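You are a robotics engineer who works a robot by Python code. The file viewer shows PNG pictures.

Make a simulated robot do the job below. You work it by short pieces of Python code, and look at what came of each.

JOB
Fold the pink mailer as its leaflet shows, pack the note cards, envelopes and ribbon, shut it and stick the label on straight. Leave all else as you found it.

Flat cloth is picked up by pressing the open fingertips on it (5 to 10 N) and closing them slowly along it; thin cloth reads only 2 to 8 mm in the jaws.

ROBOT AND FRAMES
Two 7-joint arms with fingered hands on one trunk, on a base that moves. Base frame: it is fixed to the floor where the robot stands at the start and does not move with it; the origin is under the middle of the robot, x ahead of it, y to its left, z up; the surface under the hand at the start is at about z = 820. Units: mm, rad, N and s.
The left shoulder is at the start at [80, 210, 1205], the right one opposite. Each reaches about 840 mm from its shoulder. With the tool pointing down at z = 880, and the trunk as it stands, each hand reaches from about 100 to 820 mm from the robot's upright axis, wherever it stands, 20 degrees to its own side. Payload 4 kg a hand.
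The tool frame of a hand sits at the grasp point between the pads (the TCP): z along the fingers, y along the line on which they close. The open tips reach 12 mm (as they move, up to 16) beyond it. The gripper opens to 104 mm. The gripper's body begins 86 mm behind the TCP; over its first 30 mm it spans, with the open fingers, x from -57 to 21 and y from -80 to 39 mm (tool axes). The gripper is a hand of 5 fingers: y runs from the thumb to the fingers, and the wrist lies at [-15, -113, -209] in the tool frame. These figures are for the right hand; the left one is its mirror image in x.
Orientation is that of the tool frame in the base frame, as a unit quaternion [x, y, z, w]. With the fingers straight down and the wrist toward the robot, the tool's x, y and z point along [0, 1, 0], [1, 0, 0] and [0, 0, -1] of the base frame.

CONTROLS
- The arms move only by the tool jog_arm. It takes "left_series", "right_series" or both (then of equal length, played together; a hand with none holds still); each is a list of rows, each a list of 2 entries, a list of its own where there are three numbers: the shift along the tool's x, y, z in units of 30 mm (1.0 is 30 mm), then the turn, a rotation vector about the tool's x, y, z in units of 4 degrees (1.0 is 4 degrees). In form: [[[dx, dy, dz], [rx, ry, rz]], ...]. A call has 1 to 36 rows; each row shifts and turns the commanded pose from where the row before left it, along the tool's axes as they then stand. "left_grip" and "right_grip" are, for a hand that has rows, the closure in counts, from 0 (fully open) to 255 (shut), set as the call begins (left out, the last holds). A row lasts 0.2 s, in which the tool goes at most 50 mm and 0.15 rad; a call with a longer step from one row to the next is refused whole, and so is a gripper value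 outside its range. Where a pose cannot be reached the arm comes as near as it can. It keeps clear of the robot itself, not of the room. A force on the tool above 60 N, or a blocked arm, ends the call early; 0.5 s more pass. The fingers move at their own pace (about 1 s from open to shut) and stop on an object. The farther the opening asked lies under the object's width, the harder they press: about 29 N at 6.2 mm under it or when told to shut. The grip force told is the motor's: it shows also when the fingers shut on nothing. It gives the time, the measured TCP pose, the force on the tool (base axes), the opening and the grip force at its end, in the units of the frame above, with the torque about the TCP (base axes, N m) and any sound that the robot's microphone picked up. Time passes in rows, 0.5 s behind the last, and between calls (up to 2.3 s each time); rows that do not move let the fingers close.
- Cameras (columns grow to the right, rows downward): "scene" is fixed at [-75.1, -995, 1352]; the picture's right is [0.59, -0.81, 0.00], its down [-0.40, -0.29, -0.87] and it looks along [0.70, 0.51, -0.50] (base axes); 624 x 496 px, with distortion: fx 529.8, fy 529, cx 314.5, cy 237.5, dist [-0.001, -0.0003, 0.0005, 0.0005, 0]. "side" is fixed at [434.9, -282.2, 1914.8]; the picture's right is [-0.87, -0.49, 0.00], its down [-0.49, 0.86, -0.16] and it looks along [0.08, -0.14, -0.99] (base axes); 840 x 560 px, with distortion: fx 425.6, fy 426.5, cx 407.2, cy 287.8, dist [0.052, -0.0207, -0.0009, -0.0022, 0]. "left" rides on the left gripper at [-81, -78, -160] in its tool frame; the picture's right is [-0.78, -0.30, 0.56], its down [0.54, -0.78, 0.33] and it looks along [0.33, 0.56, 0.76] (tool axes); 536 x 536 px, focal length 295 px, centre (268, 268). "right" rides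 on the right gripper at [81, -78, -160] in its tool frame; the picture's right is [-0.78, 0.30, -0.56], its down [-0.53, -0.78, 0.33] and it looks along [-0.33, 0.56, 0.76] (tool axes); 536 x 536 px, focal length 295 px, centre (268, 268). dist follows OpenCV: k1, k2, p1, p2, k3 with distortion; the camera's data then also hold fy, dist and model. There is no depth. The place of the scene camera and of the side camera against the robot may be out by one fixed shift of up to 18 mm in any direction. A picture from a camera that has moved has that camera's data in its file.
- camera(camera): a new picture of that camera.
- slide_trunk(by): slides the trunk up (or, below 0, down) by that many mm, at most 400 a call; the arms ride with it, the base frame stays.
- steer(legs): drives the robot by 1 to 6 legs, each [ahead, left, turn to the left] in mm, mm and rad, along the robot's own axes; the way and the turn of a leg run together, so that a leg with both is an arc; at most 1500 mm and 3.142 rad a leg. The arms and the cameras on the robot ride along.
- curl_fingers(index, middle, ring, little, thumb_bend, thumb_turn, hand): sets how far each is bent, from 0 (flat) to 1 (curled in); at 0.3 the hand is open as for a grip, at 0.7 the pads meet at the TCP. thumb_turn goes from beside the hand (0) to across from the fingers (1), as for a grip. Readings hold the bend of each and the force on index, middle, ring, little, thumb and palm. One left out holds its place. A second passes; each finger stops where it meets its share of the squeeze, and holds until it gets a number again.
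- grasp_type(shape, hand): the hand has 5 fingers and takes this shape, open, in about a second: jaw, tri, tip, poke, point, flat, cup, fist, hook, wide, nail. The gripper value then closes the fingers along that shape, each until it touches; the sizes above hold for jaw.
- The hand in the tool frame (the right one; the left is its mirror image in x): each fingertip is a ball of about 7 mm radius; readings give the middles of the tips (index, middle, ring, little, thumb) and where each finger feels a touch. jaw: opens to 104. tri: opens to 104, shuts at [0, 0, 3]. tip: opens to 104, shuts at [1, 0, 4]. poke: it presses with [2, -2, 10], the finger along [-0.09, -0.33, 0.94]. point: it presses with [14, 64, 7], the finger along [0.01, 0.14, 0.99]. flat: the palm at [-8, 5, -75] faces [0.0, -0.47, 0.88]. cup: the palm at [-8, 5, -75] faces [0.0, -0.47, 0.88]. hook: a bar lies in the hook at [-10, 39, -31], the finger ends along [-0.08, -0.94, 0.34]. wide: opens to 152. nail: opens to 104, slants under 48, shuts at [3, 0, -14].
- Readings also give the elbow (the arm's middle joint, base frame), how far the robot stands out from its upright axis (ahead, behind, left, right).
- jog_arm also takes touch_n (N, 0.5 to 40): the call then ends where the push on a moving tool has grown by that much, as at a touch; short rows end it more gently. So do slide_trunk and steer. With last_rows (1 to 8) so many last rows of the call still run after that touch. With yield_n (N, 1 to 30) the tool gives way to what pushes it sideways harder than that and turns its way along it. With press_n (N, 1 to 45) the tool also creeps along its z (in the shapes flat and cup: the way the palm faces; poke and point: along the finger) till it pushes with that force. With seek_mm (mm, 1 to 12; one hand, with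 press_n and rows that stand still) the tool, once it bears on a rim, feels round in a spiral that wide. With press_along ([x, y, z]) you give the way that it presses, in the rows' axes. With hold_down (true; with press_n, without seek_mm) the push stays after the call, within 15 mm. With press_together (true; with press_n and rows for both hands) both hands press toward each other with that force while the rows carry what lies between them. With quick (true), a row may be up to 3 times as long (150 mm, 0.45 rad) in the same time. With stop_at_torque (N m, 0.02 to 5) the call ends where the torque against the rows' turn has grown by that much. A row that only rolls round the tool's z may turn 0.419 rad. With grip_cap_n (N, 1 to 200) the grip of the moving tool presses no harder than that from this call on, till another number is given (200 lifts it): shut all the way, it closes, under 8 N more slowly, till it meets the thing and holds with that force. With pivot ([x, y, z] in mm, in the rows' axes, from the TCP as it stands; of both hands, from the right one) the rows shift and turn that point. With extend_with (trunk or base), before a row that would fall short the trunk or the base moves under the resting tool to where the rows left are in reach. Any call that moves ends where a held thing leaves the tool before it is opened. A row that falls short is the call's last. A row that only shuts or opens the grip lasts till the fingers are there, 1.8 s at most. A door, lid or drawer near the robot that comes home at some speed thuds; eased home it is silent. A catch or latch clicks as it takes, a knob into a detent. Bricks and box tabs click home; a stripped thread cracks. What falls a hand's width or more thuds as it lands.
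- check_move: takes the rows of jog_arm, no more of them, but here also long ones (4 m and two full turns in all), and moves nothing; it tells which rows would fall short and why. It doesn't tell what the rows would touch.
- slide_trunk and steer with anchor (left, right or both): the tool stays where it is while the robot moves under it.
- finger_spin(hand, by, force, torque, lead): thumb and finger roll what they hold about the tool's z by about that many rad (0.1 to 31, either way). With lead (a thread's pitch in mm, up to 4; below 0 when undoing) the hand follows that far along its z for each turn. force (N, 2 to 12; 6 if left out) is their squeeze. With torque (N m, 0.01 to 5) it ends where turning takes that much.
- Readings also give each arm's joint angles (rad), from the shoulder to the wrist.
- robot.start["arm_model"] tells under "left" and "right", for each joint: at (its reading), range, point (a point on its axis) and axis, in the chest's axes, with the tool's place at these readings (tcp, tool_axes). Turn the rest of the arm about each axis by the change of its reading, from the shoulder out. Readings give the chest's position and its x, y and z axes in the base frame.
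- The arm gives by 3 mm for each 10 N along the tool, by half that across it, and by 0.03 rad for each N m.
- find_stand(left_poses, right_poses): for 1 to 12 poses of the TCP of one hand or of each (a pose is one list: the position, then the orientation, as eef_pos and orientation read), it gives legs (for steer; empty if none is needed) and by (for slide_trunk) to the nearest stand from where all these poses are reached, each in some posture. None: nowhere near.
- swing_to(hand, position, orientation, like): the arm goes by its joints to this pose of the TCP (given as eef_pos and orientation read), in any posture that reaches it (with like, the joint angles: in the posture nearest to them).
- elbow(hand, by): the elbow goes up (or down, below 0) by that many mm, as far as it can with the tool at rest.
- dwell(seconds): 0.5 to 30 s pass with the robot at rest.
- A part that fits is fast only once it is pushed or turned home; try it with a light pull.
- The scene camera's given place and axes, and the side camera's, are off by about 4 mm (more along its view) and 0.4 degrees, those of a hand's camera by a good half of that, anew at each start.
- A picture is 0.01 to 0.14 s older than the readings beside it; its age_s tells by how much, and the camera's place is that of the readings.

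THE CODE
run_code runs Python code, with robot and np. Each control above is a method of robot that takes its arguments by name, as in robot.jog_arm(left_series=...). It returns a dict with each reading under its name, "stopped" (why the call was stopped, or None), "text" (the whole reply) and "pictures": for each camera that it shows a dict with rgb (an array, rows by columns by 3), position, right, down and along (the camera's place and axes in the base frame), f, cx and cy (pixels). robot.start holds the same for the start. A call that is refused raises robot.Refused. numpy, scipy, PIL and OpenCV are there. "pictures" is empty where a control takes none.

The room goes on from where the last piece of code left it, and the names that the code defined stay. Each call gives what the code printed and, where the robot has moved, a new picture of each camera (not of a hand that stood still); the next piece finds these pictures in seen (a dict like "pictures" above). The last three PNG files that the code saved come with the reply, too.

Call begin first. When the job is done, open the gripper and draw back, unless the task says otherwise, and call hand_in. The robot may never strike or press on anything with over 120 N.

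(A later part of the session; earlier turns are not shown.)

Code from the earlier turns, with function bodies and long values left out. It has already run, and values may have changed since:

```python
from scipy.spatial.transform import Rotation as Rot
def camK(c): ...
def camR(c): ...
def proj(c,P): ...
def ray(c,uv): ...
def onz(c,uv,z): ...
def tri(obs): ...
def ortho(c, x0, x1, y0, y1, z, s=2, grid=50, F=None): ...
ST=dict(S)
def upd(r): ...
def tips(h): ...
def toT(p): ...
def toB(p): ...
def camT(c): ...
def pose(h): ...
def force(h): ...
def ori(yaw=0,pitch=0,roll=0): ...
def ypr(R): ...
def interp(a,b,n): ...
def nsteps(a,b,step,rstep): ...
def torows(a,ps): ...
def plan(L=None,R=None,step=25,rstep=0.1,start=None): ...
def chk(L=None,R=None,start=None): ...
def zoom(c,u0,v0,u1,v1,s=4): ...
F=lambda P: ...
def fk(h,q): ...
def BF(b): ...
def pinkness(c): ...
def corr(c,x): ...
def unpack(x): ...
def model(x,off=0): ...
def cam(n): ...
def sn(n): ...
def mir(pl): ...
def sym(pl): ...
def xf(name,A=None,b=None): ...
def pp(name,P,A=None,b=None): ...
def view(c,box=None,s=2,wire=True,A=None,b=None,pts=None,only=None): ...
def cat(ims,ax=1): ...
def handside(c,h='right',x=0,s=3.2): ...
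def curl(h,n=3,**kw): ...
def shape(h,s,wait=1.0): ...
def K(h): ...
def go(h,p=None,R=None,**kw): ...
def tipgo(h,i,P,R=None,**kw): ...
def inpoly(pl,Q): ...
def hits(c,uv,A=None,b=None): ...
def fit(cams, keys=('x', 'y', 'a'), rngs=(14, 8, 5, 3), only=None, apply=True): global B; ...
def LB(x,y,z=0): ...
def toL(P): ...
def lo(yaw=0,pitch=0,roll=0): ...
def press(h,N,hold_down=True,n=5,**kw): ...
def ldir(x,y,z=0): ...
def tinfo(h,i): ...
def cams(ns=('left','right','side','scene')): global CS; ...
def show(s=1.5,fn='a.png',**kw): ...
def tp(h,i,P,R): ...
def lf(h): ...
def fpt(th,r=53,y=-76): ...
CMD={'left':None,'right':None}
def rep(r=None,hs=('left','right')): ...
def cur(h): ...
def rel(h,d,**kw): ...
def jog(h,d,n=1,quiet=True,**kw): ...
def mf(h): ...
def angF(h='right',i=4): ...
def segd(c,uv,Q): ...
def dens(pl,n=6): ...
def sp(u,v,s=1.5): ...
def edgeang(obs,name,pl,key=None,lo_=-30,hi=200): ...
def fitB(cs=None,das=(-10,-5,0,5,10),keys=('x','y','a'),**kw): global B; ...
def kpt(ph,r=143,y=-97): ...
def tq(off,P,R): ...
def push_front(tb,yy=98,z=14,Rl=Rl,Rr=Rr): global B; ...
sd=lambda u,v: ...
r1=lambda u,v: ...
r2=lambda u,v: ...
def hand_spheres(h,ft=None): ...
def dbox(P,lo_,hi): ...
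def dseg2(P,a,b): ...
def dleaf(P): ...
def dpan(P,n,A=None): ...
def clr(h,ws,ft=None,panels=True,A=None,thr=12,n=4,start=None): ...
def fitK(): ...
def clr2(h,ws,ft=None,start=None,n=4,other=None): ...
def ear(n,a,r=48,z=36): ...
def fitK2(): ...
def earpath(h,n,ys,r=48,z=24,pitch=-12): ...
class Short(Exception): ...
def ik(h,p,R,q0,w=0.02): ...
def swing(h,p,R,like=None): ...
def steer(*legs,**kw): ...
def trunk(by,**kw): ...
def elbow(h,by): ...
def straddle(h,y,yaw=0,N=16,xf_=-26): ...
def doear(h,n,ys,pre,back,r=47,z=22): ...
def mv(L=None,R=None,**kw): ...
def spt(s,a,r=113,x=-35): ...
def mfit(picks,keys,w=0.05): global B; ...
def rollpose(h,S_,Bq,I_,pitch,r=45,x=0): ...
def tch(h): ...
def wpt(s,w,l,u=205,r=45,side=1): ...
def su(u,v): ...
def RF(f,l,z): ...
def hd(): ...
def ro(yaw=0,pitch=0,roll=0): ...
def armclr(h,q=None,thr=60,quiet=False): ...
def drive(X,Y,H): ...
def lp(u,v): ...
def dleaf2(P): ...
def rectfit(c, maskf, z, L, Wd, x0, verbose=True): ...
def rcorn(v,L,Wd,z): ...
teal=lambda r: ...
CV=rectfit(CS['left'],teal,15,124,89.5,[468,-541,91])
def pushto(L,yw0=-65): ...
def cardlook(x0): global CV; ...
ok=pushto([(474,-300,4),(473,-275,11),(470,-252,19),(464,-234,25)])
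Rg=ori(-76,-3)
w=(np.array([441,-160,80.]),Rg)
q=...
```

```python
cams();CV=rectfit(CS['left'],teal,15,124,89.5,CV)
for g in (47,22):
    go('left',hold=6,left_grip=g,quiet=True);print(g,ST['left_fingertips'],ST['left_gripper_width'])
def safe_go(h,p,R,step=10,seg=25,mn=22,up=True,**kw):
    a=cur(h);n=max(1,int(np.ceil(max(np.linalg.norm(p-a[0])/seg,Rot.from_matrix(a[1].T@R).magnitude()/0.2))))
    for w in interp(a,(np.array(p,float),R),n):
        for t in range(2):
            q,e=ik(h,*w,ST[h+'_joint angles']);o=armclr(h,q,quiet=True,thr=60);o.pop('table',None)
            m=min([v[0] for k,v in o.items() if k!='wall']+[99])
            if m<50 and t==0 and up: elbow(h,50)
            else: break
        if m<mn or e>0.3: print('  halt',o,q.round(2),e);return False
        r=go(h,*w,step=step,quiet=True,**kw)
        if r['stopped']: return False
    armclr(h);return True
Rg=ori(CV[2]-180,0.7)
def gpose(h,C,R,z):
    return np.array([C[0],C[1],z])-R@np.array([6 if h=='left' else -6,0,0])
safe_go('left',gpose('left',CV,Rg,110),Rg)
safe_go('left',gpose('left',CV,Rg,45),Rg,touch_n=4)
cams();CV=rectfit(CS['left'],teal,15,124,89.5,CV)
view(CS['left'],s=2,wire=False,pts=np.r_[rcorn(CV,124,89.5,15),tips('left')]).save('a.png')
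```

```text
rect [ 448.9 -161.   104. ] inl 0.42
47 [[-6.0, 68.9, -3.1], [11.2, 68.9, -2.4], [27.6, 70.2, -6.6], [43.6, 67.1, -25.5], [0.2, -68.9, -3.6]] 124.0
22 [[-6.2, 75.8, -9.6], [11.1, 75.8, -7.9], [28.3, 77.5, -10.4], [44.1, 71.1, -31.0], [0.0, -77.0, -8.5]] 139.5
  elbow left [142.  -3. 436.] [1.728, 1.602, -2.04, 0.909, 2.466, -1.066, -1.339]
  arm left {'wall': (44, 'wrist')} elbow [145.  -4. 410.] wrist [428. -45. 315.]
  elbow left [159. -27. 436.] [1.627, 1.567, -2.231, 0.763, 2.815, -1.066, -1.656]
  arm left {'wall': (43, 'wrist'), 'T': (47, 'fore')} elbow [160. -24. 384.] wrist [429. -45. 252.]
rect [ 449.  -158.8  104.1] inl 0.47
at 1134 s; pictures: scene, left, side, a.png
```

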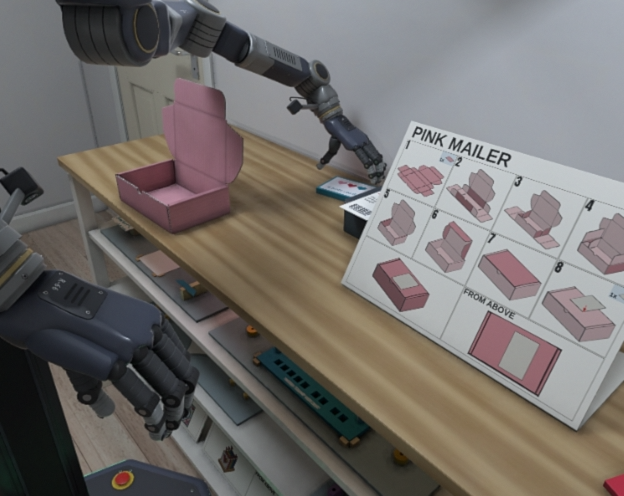

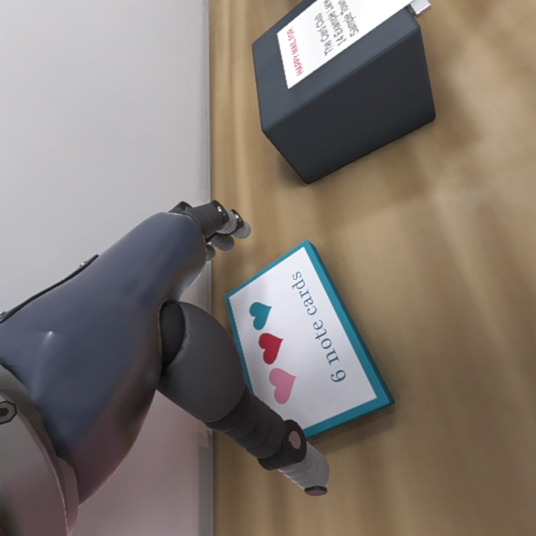

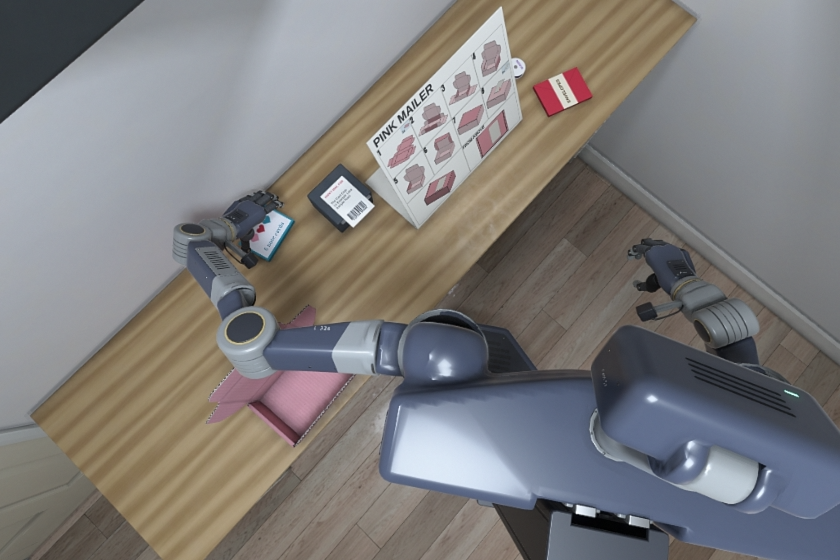

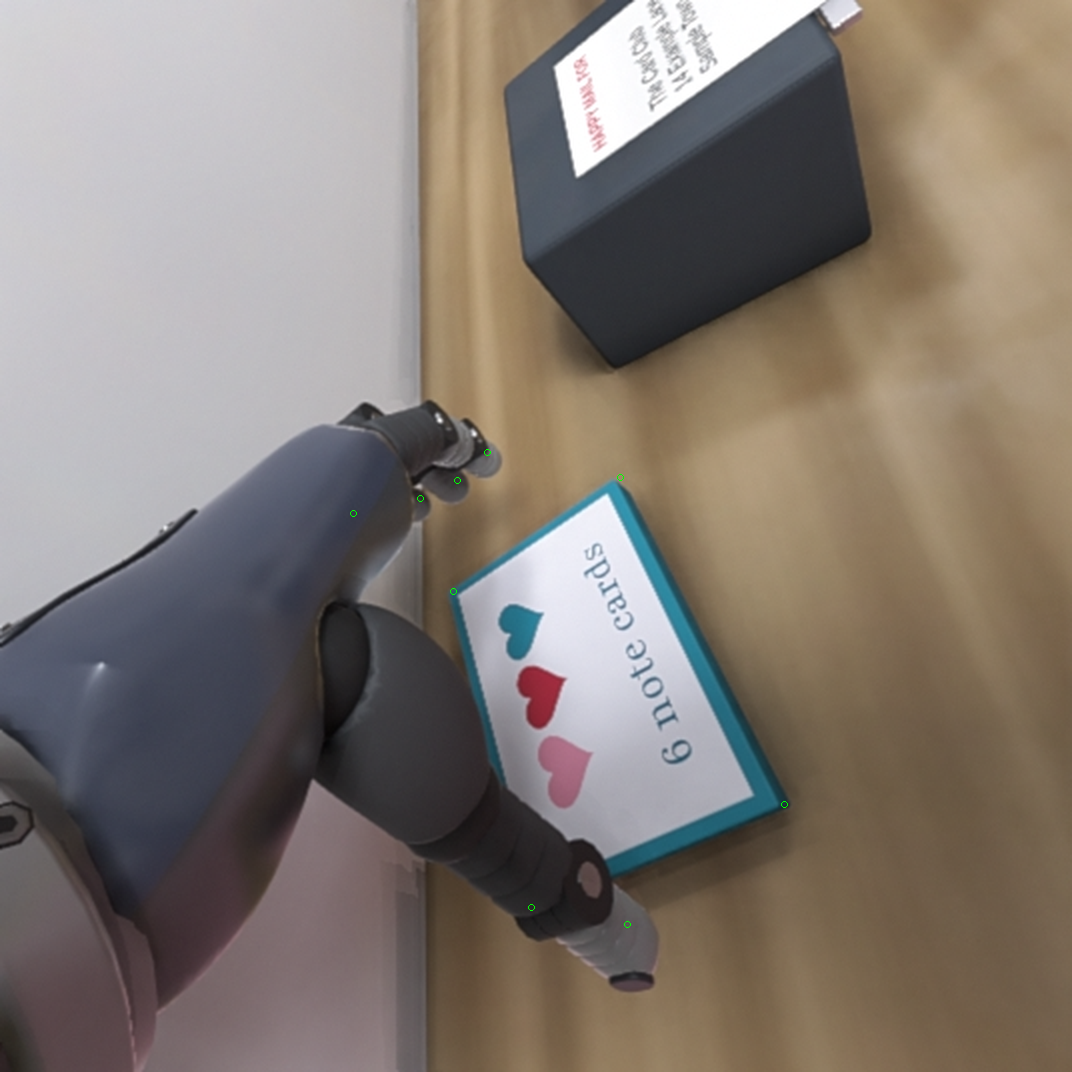

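```python
CV=np.array([449.3,-160,104.1]);Rg=ori(CV[2]-180,0.3)
ok=safe_go('left',gpose('left',CV,Rg,20),Rg,step=4,touch_n=3,mn=15,hold=1);print(tips('left').round(0).tolist())
ok=ok and safe_go('left',gpose('left',CV,Rg,6),Rg,step=2,touch_n=3,mn=12,hold=2);print(tips('left').round(0).tolist(),mf('left'))
if ok:
    r=go('left',hold=8,left_grip=90,grip_cap_n=10);print(tips('left').round(0).tolist());tch('left')
cams();view(CS['left'],s=2,wire=False,pts=np.r_[rcorn(CV,124,89.5,15),tips('left')]).save('a.png')
```

```text
elbow left [164. -33. 398.] [1.595, 1.449, -2.215, 0.66, 2.78, -1.056, -1.71]
  elbow left [168. -38. 390.] [1.576, 1.422, -2.239, 0.62, 2.812, -1.056, -1.738]
  arm left {'wall': (42, 'wrist'), 'T': (35, 'fore')} elbow [167. -35. 373.] wrist [430. -43. 228.]
[[458.0, -236.0, 28.0], [475.0, -232.0, 27.0], [492.0, -229.0, 29.0], [505.0, -219.0, 50.0], [427.0, -86.0, 26.0]]
  elbow left [168. -43. 379.] [1.569, 1.384, -2.201, 0.579, 2.768, -1.066, -1.745]
  arm left {'wall': (43, 'wrist'), 'T': (13, 'fore')} elbow [160. -36. 348.] wrist [429. -45. 215.]
[[456.0, -238.0, 15.0], [473.0, -234.0, 13.0], [490.0, -231.0, 16.0], [504.0, -221.0, 36.0], [425.0, -88.0, 12.0]] [ 0.1  0.3 -0.2]
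  left p [ 444.1 -162.8    6.5] ypr [-75.7   0.7   0.1] F [-0.2  1.2  3. ] w 118.6 ff [8.1, 3.8, 2.1, 0.0, 13.2, 0.0]
[[455.0, -229.0, 10.0], [470.0, -224.0, 7.0], [487.0, -220.0, 11.0], [500.0, -208.0, 27.0], [426.0, -95.0, 8.0]]
    mid [ 354. -286.    7.] F [0.  0.2 2.3] ff [8.1, 3.8, 2.1, 0.0, 13.2, 0.0] [[336.0, -284.0, 15.0], [353.0, -283.0, 5.0], [371.0, -278.0, 13.0], None, [319.0, -161.0, 16.0]]
at 1144 s; pictures: scene, left, side, a.png
```

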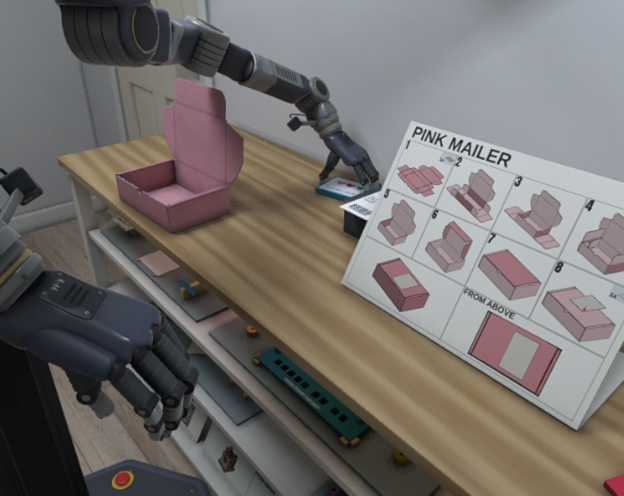

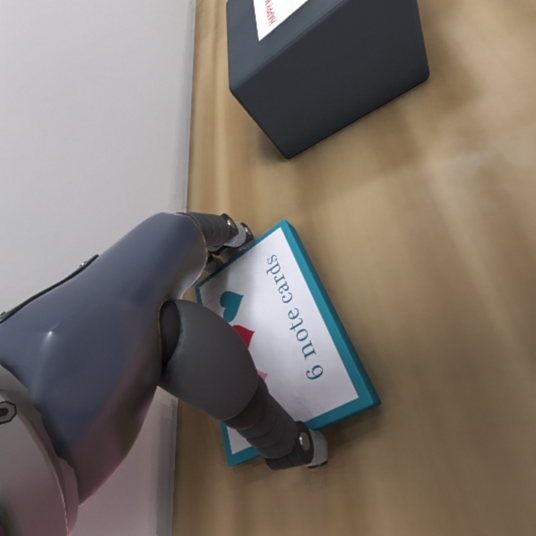

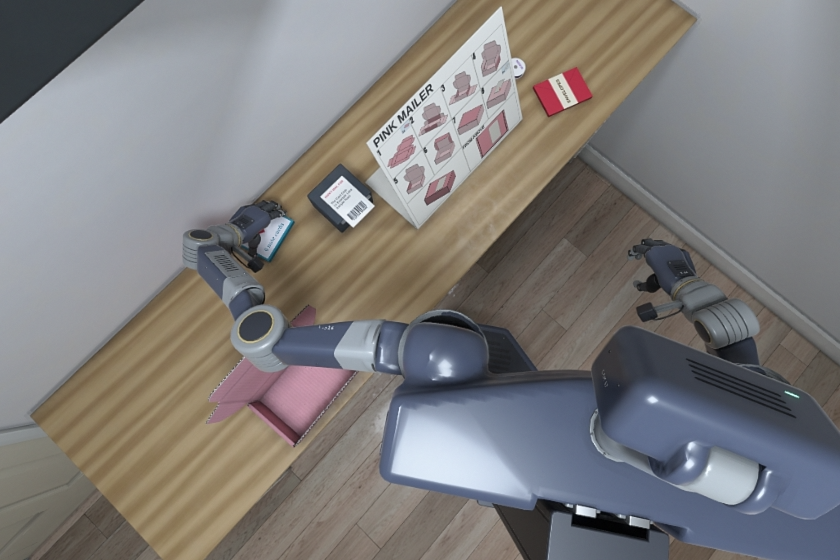

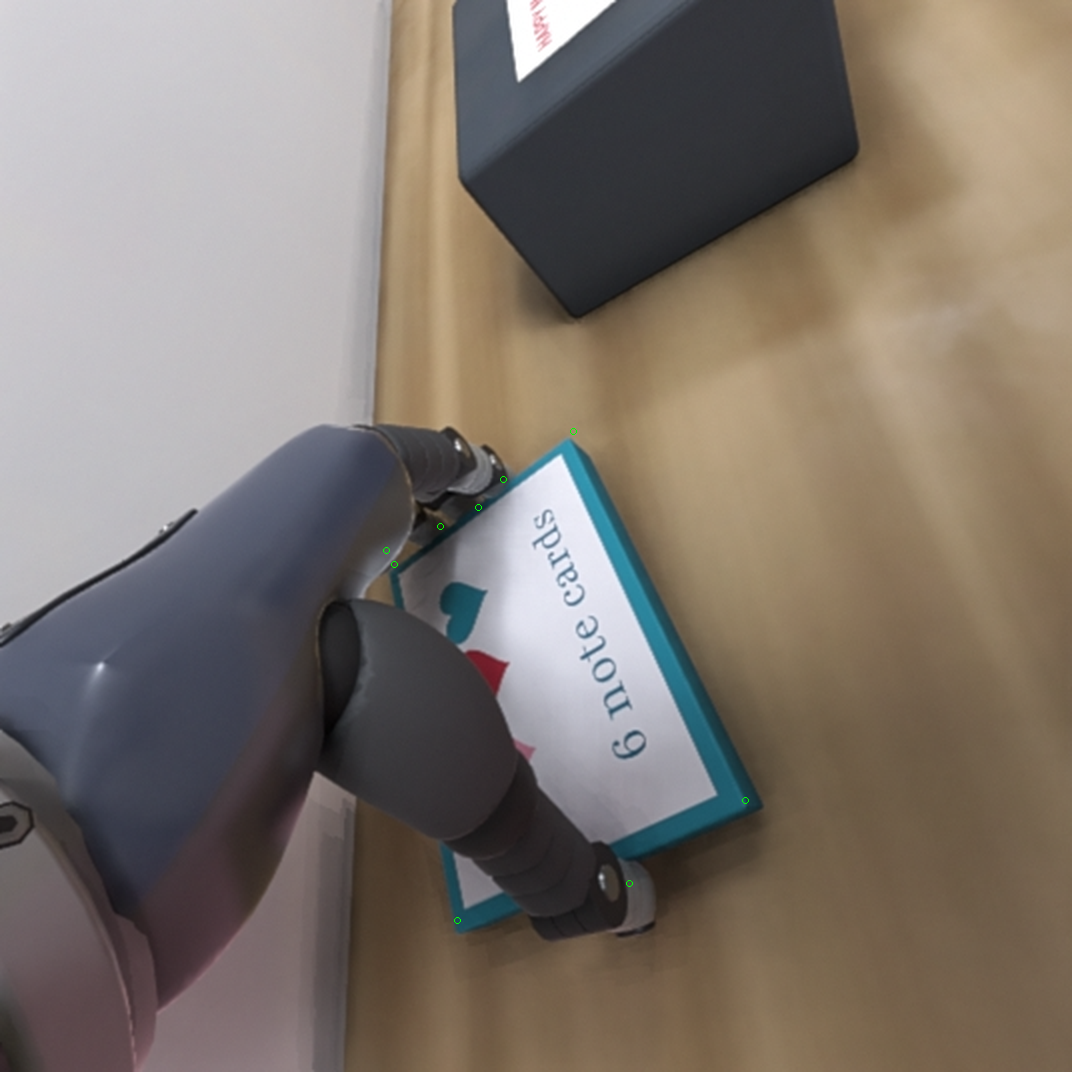

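```python
def mark(h):
    return np.array(CS[h]['rgb'],float)
CMD['left']=None
r=rel('left',[0,0,30],step=4,hold=2);armclr('left');tch('left')
cams();view(CS['left'],s=2,wire=False,pts=np.r_[rcorn(CV,124,89.5,15+pose('left')[0][2]-6.5),tips('left')]).save('a.png')
```

```text
left p [ 443.7 -160.7   34.6] ypr [-76.    0.3   0.2] F [ 0.9  0.2 -0.6] w 119.7 ff [9.0, 3.0, 2.0, 0.1, 14.2, 0.0]
  arm left {'wall': (42, 'wrist'), 'T': (27, 'fore')} elbow [154. -22. 361.] wrist [430. -44. 243.]
    mid [ 353. -284.   35.] F [-0.1 -0.1 -0.7] ff [9.0, 3.0, 2.0, 0.1, 14.2, 0.0] [[335.0, -282.0, 41.0], [353.0, -279.0, 35.0], [370.0, -275.0, 41.0], None, [320.0, -158.0, 44.0]]
at 1147 s; pictures: scene, left, side, a.png
```

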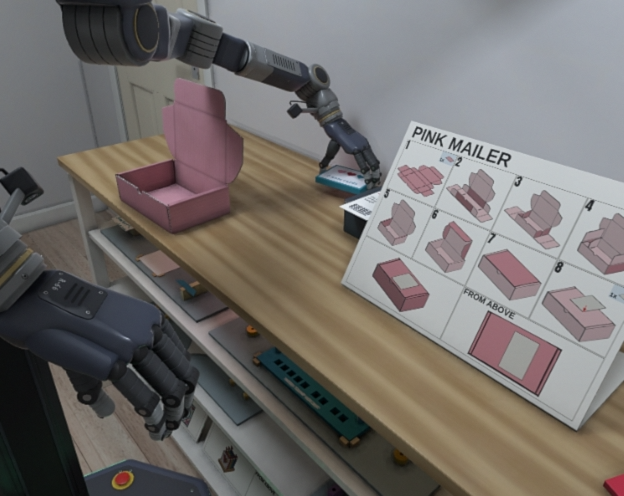

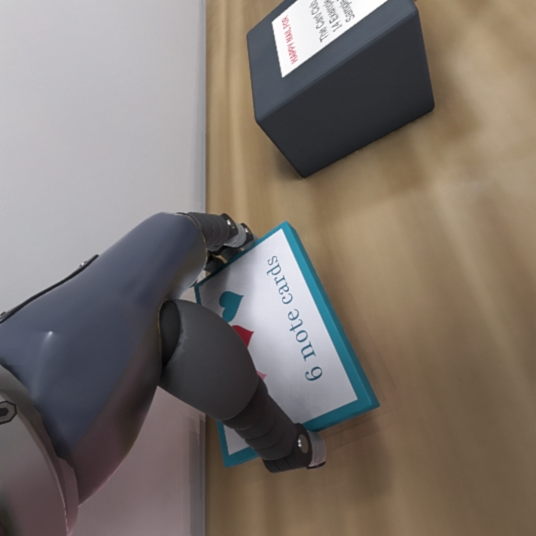

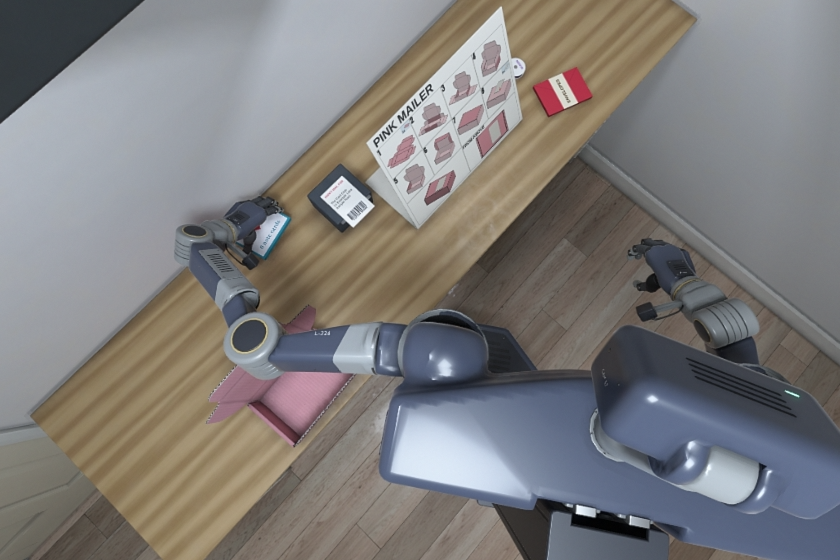

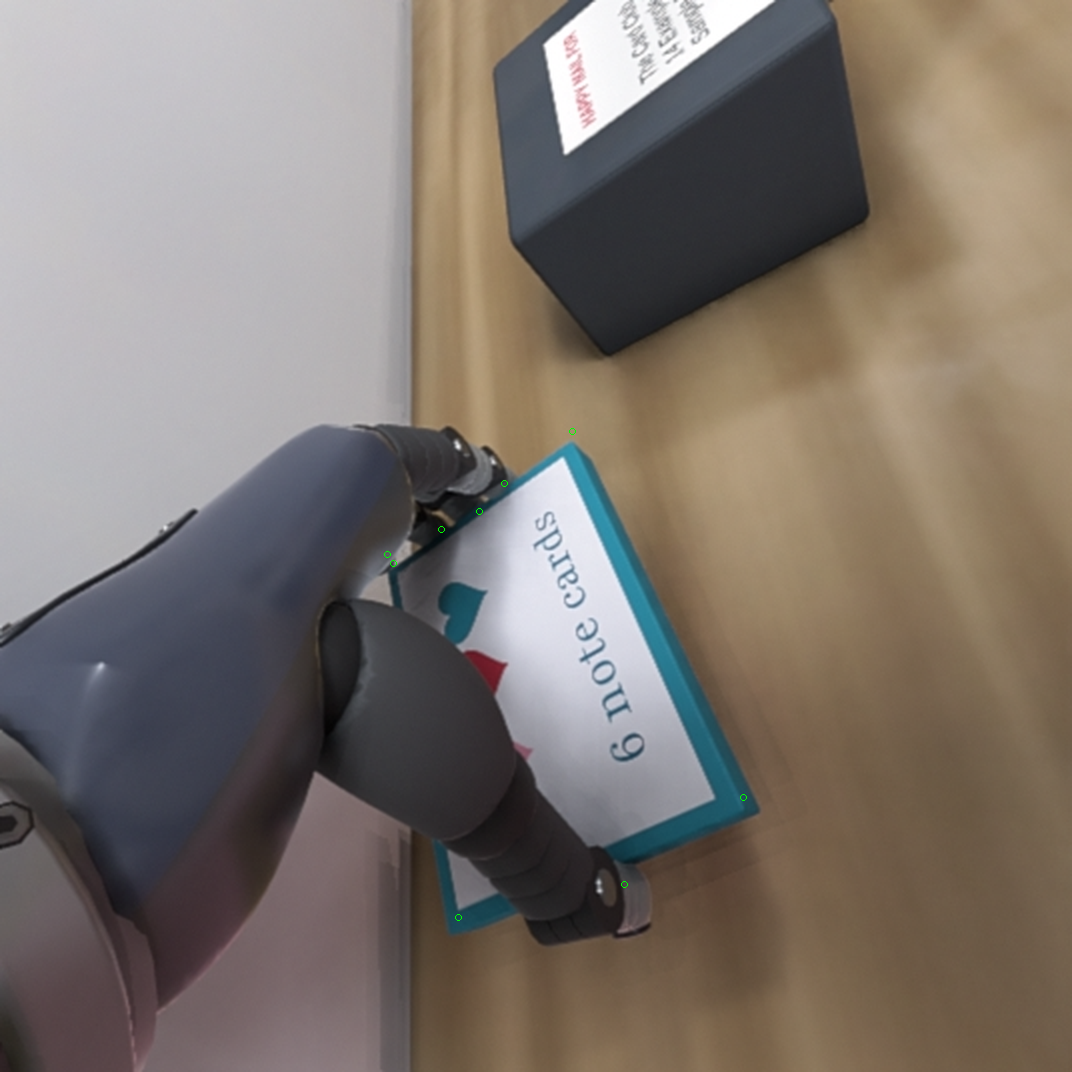

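```python
trunk(170);armclr('left')
W=[(np.array([380,-165,300.]),Rg),(np.array([260,-300,320.]),ori(-85,0.3)),(RF(490,130,320),ro(-45,0.3))]
r=chk(L=W);clr('left',W,start=pose('left'),thr=60)
assert 'every row' in r['text']
mv(L=W,step=18,rstep=0.06);armclr('left');print(ST['left_joint angles'])
steer([0,0,np.radians(-hd())]);drive(-385,45,0);armclr('left');armclr('right');tch('left')
```

```text
left p [ 444.6 -162.8  205.6] ypr [-76.    0.3   0.2] F [-0.2  0.3 -0.8] w 119.7 ff [8.4, 2.8, 1.5, 0.0, 12.6, 0.0]
  right p [-265.  -650.   348.6] ypr [-41.5   5.1  -0.2] F [ 0.6 -0.3  0.8] w 42.8 ff [0.0, 0.0, 0.0, 0.1, 0.0, 0.0]
  chest [-289.7  -261.58  590.7 ]
  arm left {'wall': (42, 'wrist')} elbow [154. -21. 530.] wrist [430. -44. 413.]
every row is in reach
left fingertips at the last pose, as now bent (base frame): [[405.0, -786.0, 1142.0], [420.0, -793.0, 1140.0], [435.0, -801.0, 1143.0], [452.0, -800.0, 1159.0], [470.0, -667.0, 1144.0]]
  clr left {'wall': (43.0, 'f3', 0)}
  left p [  78.1 -605.2  317.4] ypr [-102.1   -0.1   -0. ] F [ 0.   0.7 -1.4] w 118.8 ff [7.0, 2.3, 1.5, 0.1, 10.9, 0.1]
  arm left {} elbow [ 109. -247.  356.] wrist [ 115. -493.  528.]
[0.733, 0.703, -0.965, 1.794, 0.845, -1.501, -0.237]
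  left p [ 195.8 -129.9  318.9] ypr [-44.7   0.2  -0.2] F [ 0.2 -0.3 -0.7] w 118.4 ff [7.4, 2.6, 2.1, 0.0, 12.3, 0.0]
  right p [  49.9 -448.   350.2] ypr [16.3  5.2 -0.1] F [0.4 0.2 0.1] w 42.8 ff [0.0, 0.0, 0.0, 0.1, 0.0, 0.1]
  chest [-289.67 -260.85  592.3 ] 0.7
  left p [102.1 171.8 318.3] ypr [-45.1  -0.   -0.1] F [-1.1 -0.1 -1.1] w 119.7 ff [6.9, 2.8, 1.9, 0.0, 11.5, 0.0]
  right p [ -45.5 -143.   348.5] ypr [16.   5.1 -0. ] F [-0.5  0.1  0.2] w 42.8 ff [0.0, 0.0, 0.0, 0.0, 0.1, 0.1]
  chest [-384.01   44.8   592.8 ] 0.3
  axis [-386.   45.    0.]
  arm left {} elbow [-181.  393.  357.] wrist [ 30. 265. 529.]
  arm right {} elbow [-343. -376.  383.] wrist [-171. -192.  548.]
    mid [ 62.  90. 318.] F [-0.1 -0.1 -0.7] ff [6.9, 2.8, 1.9, 0.0, 11.5, 0.0] [[45.0, 82.0, 324.0], [60.0, 94.0, 318.0], [72.0, 104.0, 323.0], None, [-32.0, 178.0, 328.0]]
at 1166 s; pictures: scene, right, left, side
```

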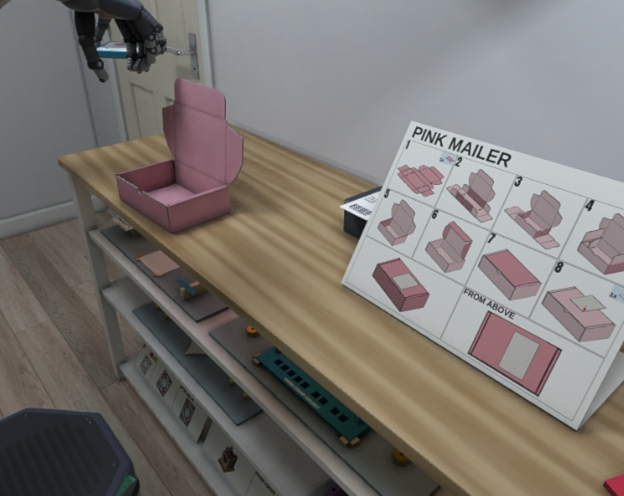

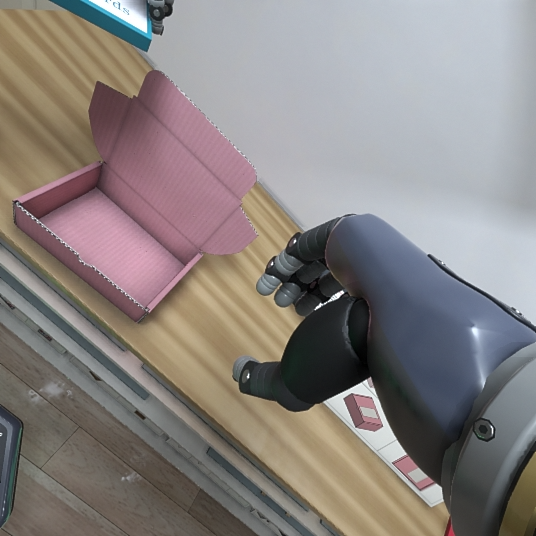

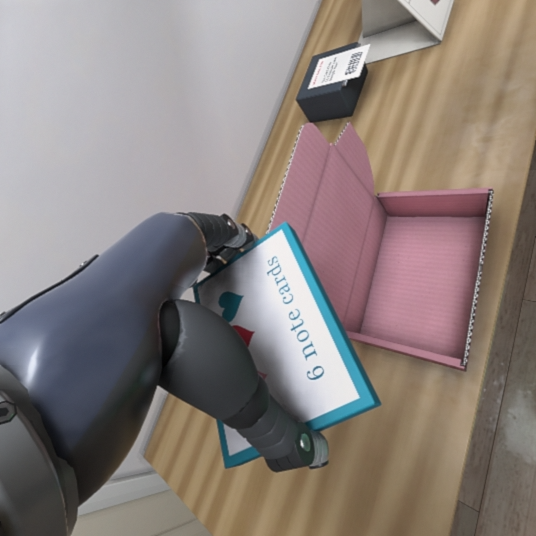

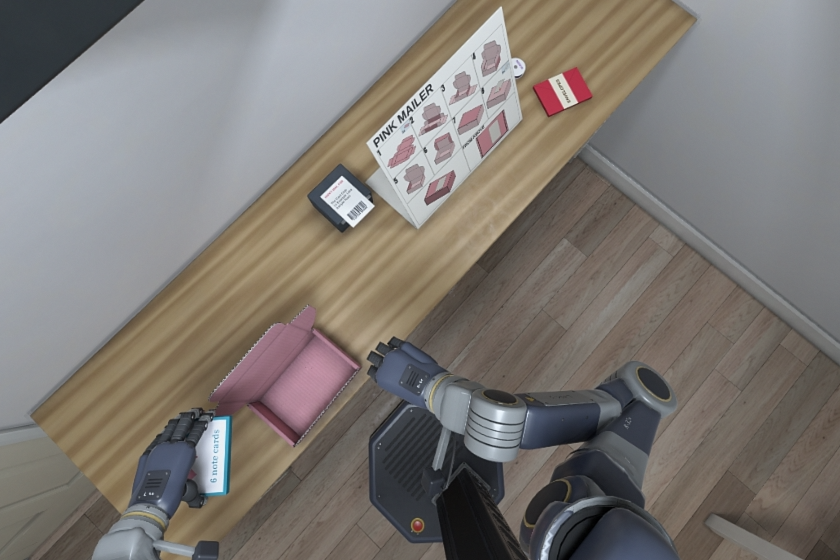

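```python
cams();fit([CS['right'],CS['side'],CS['scene']],keys=('x','y','a','lid','WR','WL'),only=['base','SR','K','lid','T','WR','WL','SL','F'],rngs=(8,6,4,3))
Rp=lo(-90,0.3)
w=(gpose('left',LB(-25,0,0),Rp,320),Rp);r=chk(L=w);assert 'every row' in r['text']
go('left',*w,step=15,rstep=0.06,quiet=True)
clr('left',(w[0]-[0,0,170],Rp),start=pose('left'),thr=40)
trunk(-170);armclr('left')
for z in (100,10):
    w=(gpose('left',LB(2,0,0),Rp,z),Rp);q,e=ik('left',*w,ST['left_joint angles']);print(q.round(2),e);armclr('left',q);clr('left',w,thr=30)
cams();show()
```

```text
fit {'x': 100.4, 'y': 40.8, 'a': 2.9, 'lid': -7.0, 'WR': -6.4, 'WL': 1.5} med 1.04 {'SR': 19, 'lid': 3, 'T': 116, 'WR': 89, 'WL': 56, 'SL': 89, 'F': 33, 'base': 16}
every row is in reach
left fingertips at the last pose, as now bent (base frame): [[565.0, -165.0, 1142.0], [581.0, -168.0, 1141.0], [598.0, -171.0, 1144.0], [614.0, -166.0, 1160.0], [595.0, -33.0, 1144.0]]
  clr left {}
  left p [ 67.5  39.2 150.6] ypr [-87.    0.3   0.1] F [ 0.1  0.2 -0.8] w 120.6 ff [7.3, 3.1, 2.5, 0.0, 13.1, 0.0]
  right p [ -46.1 -143.5  180.2] ypr [16.   5.2 -0.1] F [-0.4 -0.5 -1.2] w 42.8 ff [0.1, 0.0, 0.0, 0.0, 0.0, 0.0]
  chest [-383.77   45.48  424.  ]
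  arm left {} elbow [-106.  355.  224.] wrist [ 74. 156. 360.]
[ 0.34  0.85 -1.01  1.36  1.19 -1.38 -0.82] 6.967952862456901e-06
  arm left {'lid': (41, 'j7'), 'T': (31, 'j7'), 'WL': (49, 'j7')} elbow [-109.  346.  217.] wrist [105. 156. 309.]
  clr left {'lid': (26.9, 'palm', 0), 'T': (29.3, 'palm', 0)}
[ 0.33  0.72 -1.06  1.2   1.15 -1.22 -1.  ] 1.4126045421215703e-05
  arm left {'lid': (12, 'wrist'), 'T': (12, 'wrist'), 'WL': (12, 'wrist'), 'SL': (59, 'j7')} elbow [-133.  337.  193.] wrist [105. 156. 219.]
  clr left {'table': (3.0, 'f1', 0), 'base': (0.0, 'f1', 0), 'K': (21.1, 'f3', 0), 'lid': (18.3, 'palm', 0), 'T': (22.1, 'wrist', 0), 'FEL': (28.5, 'th', 0), 'IL': (28.3, 'th', 0), 'WL': (22.0, 'wrist', 0), 'FER': (25.2, 'f1', 0), 'IR': (25.5, 'f1', 0)}
at 1172 s; pictures: scene, right, left, side, a.png
```

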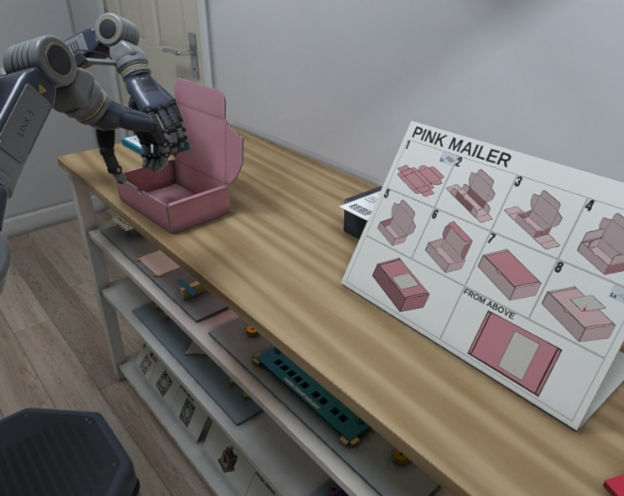

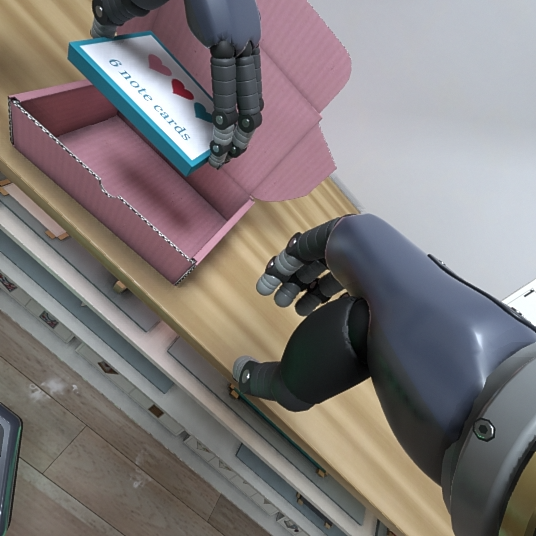

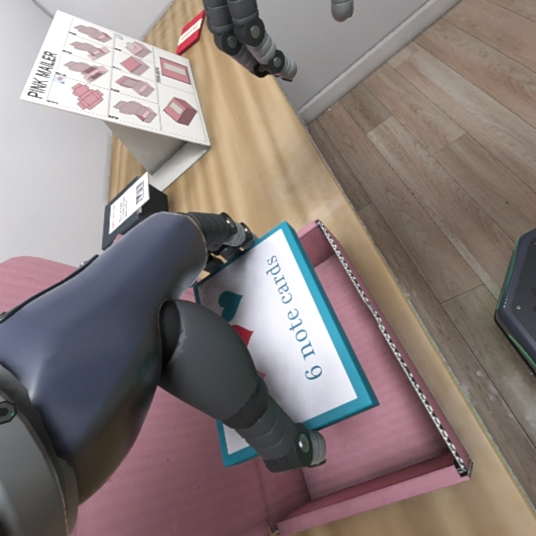

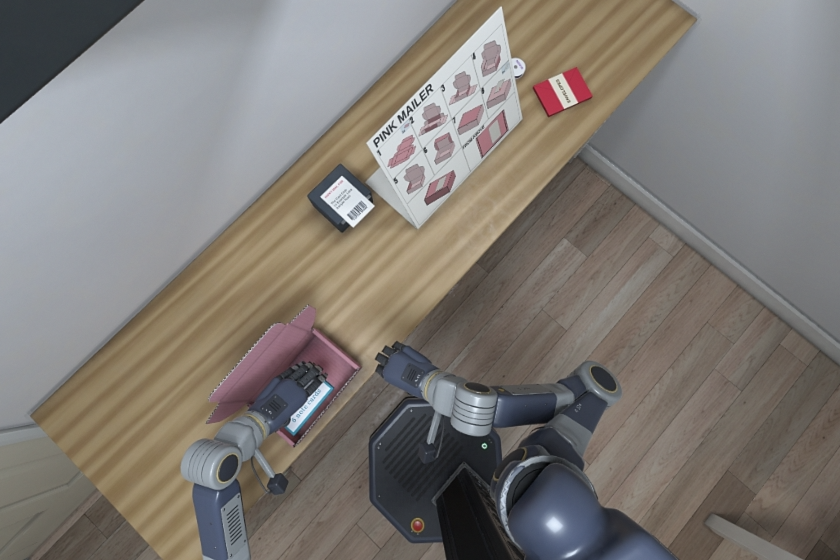

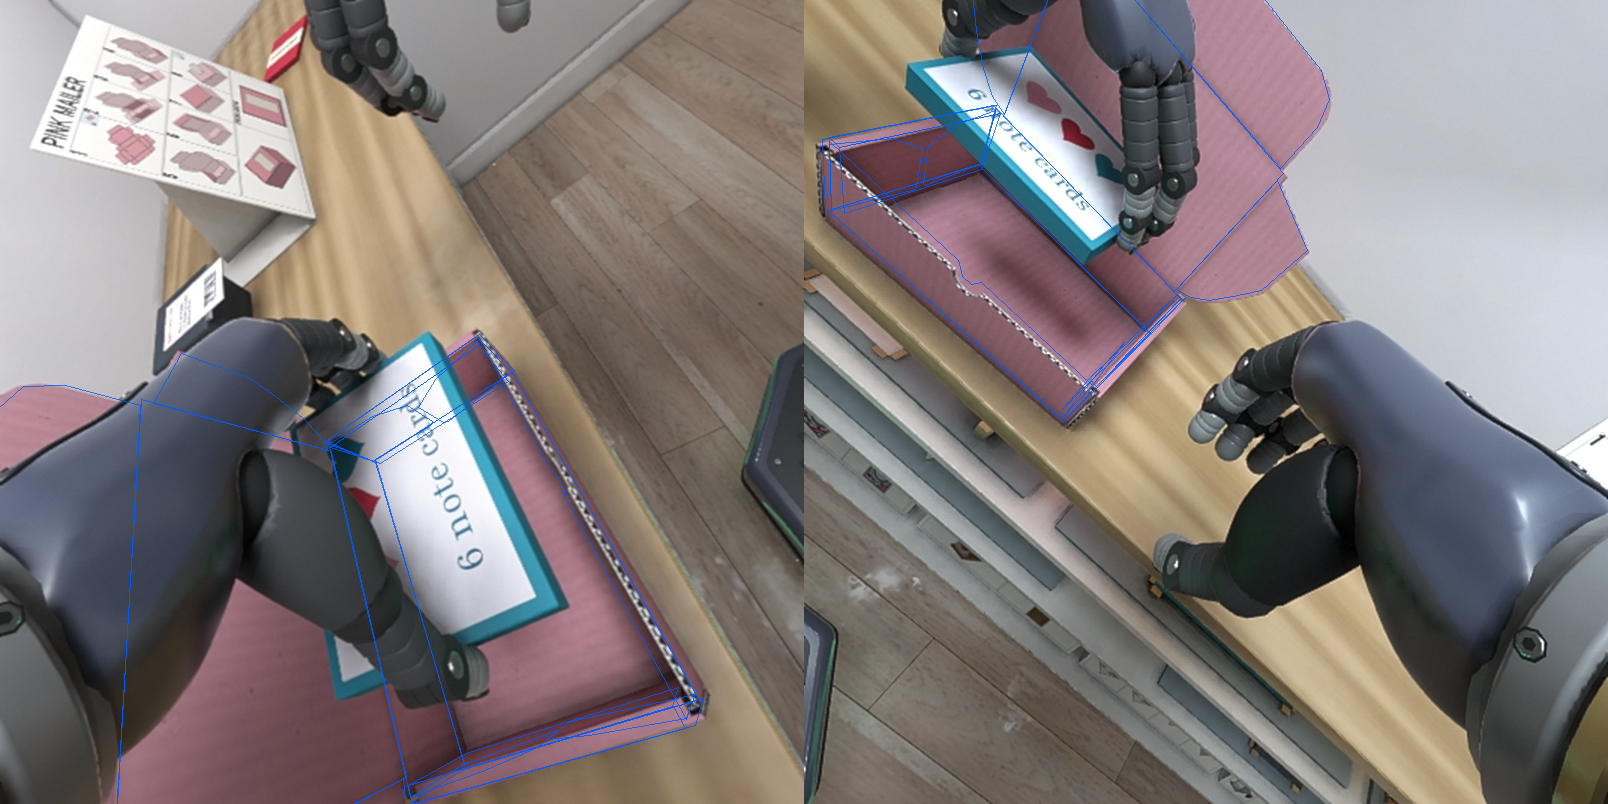

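```python
B=np.array([99,40,3.4]);Rp=lo(-90,0.3)
go('left',gpose('left',LB(2,0,0),Rp,100),Rp,step=10,quiet=True)
r=go('left',gpose('left',LB(3,0,0),Rp,20),Rp,step=6,touch_n=3,hold=1);armclr('left')
assert not r['stopped']
r=jog('left',[0,0,-16],14,touch_n=2.5);print(tips('left').round(0).tolist())
cams();show(fn='b.png')
if pose('left')[0][2]<13:
    go('left',hold=6,left_grip=18);rel('left',[0,0,75],step=6,touch_n=3);rel('left',ldir(-30,20,60),quiet=True)
cams();show()
```

```text
left p [98.7 39.6 21.3] ypr [-86.5   0.3   0. ] F [-0.5 -0.2 -0.3] w 118.9 ff [5.9, 2.5, 1.4, 0.0, 9.8, 0.0]
  arm left {'lid': (13, 'wrist'), 'T': (12, 'wrist'), 'WL': (15, 'wrist')} elbow [-132.  338.  191.] wrist [104. 155. 229.]
  left p [97.1 40.5 11.1] ypr [-86.5   0.4  -0.1] F [ 0.3 -0.9  1.4] w 119.7 ff [6.4, 3.5, 2.6, 0.1, 11.6, 0.1]
  STOPPED: stopped in row 11 (left hand): the force on the tool changed by as much as was asked; the 
[[95.0, -27.0, 13.0], [112.0, -24.0, 12.0], [128.0, -24.0, 14.0], [143.0, -15.0, 31.0], [93.0, 108.0, 15.0]]
  left p [96.2 39.3 10.8] ypr [-86.5   0.3   0.1] F [-0.4  0.3  0. ] w 141.3 ff [0.0, 0.0, 0.0, 0.0, 0.0, 0.0]
  left p [98.2 40.9 84.7] ypr [-86.4   0.3   0.1] F [-0.3 -0.7  0.4] w 141.3 ff [0.0, 0.0, 0.0, 0.1, 0.1, 0.0]
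at 1187 s; pictures: scene, left, side, b.png, a.png
```

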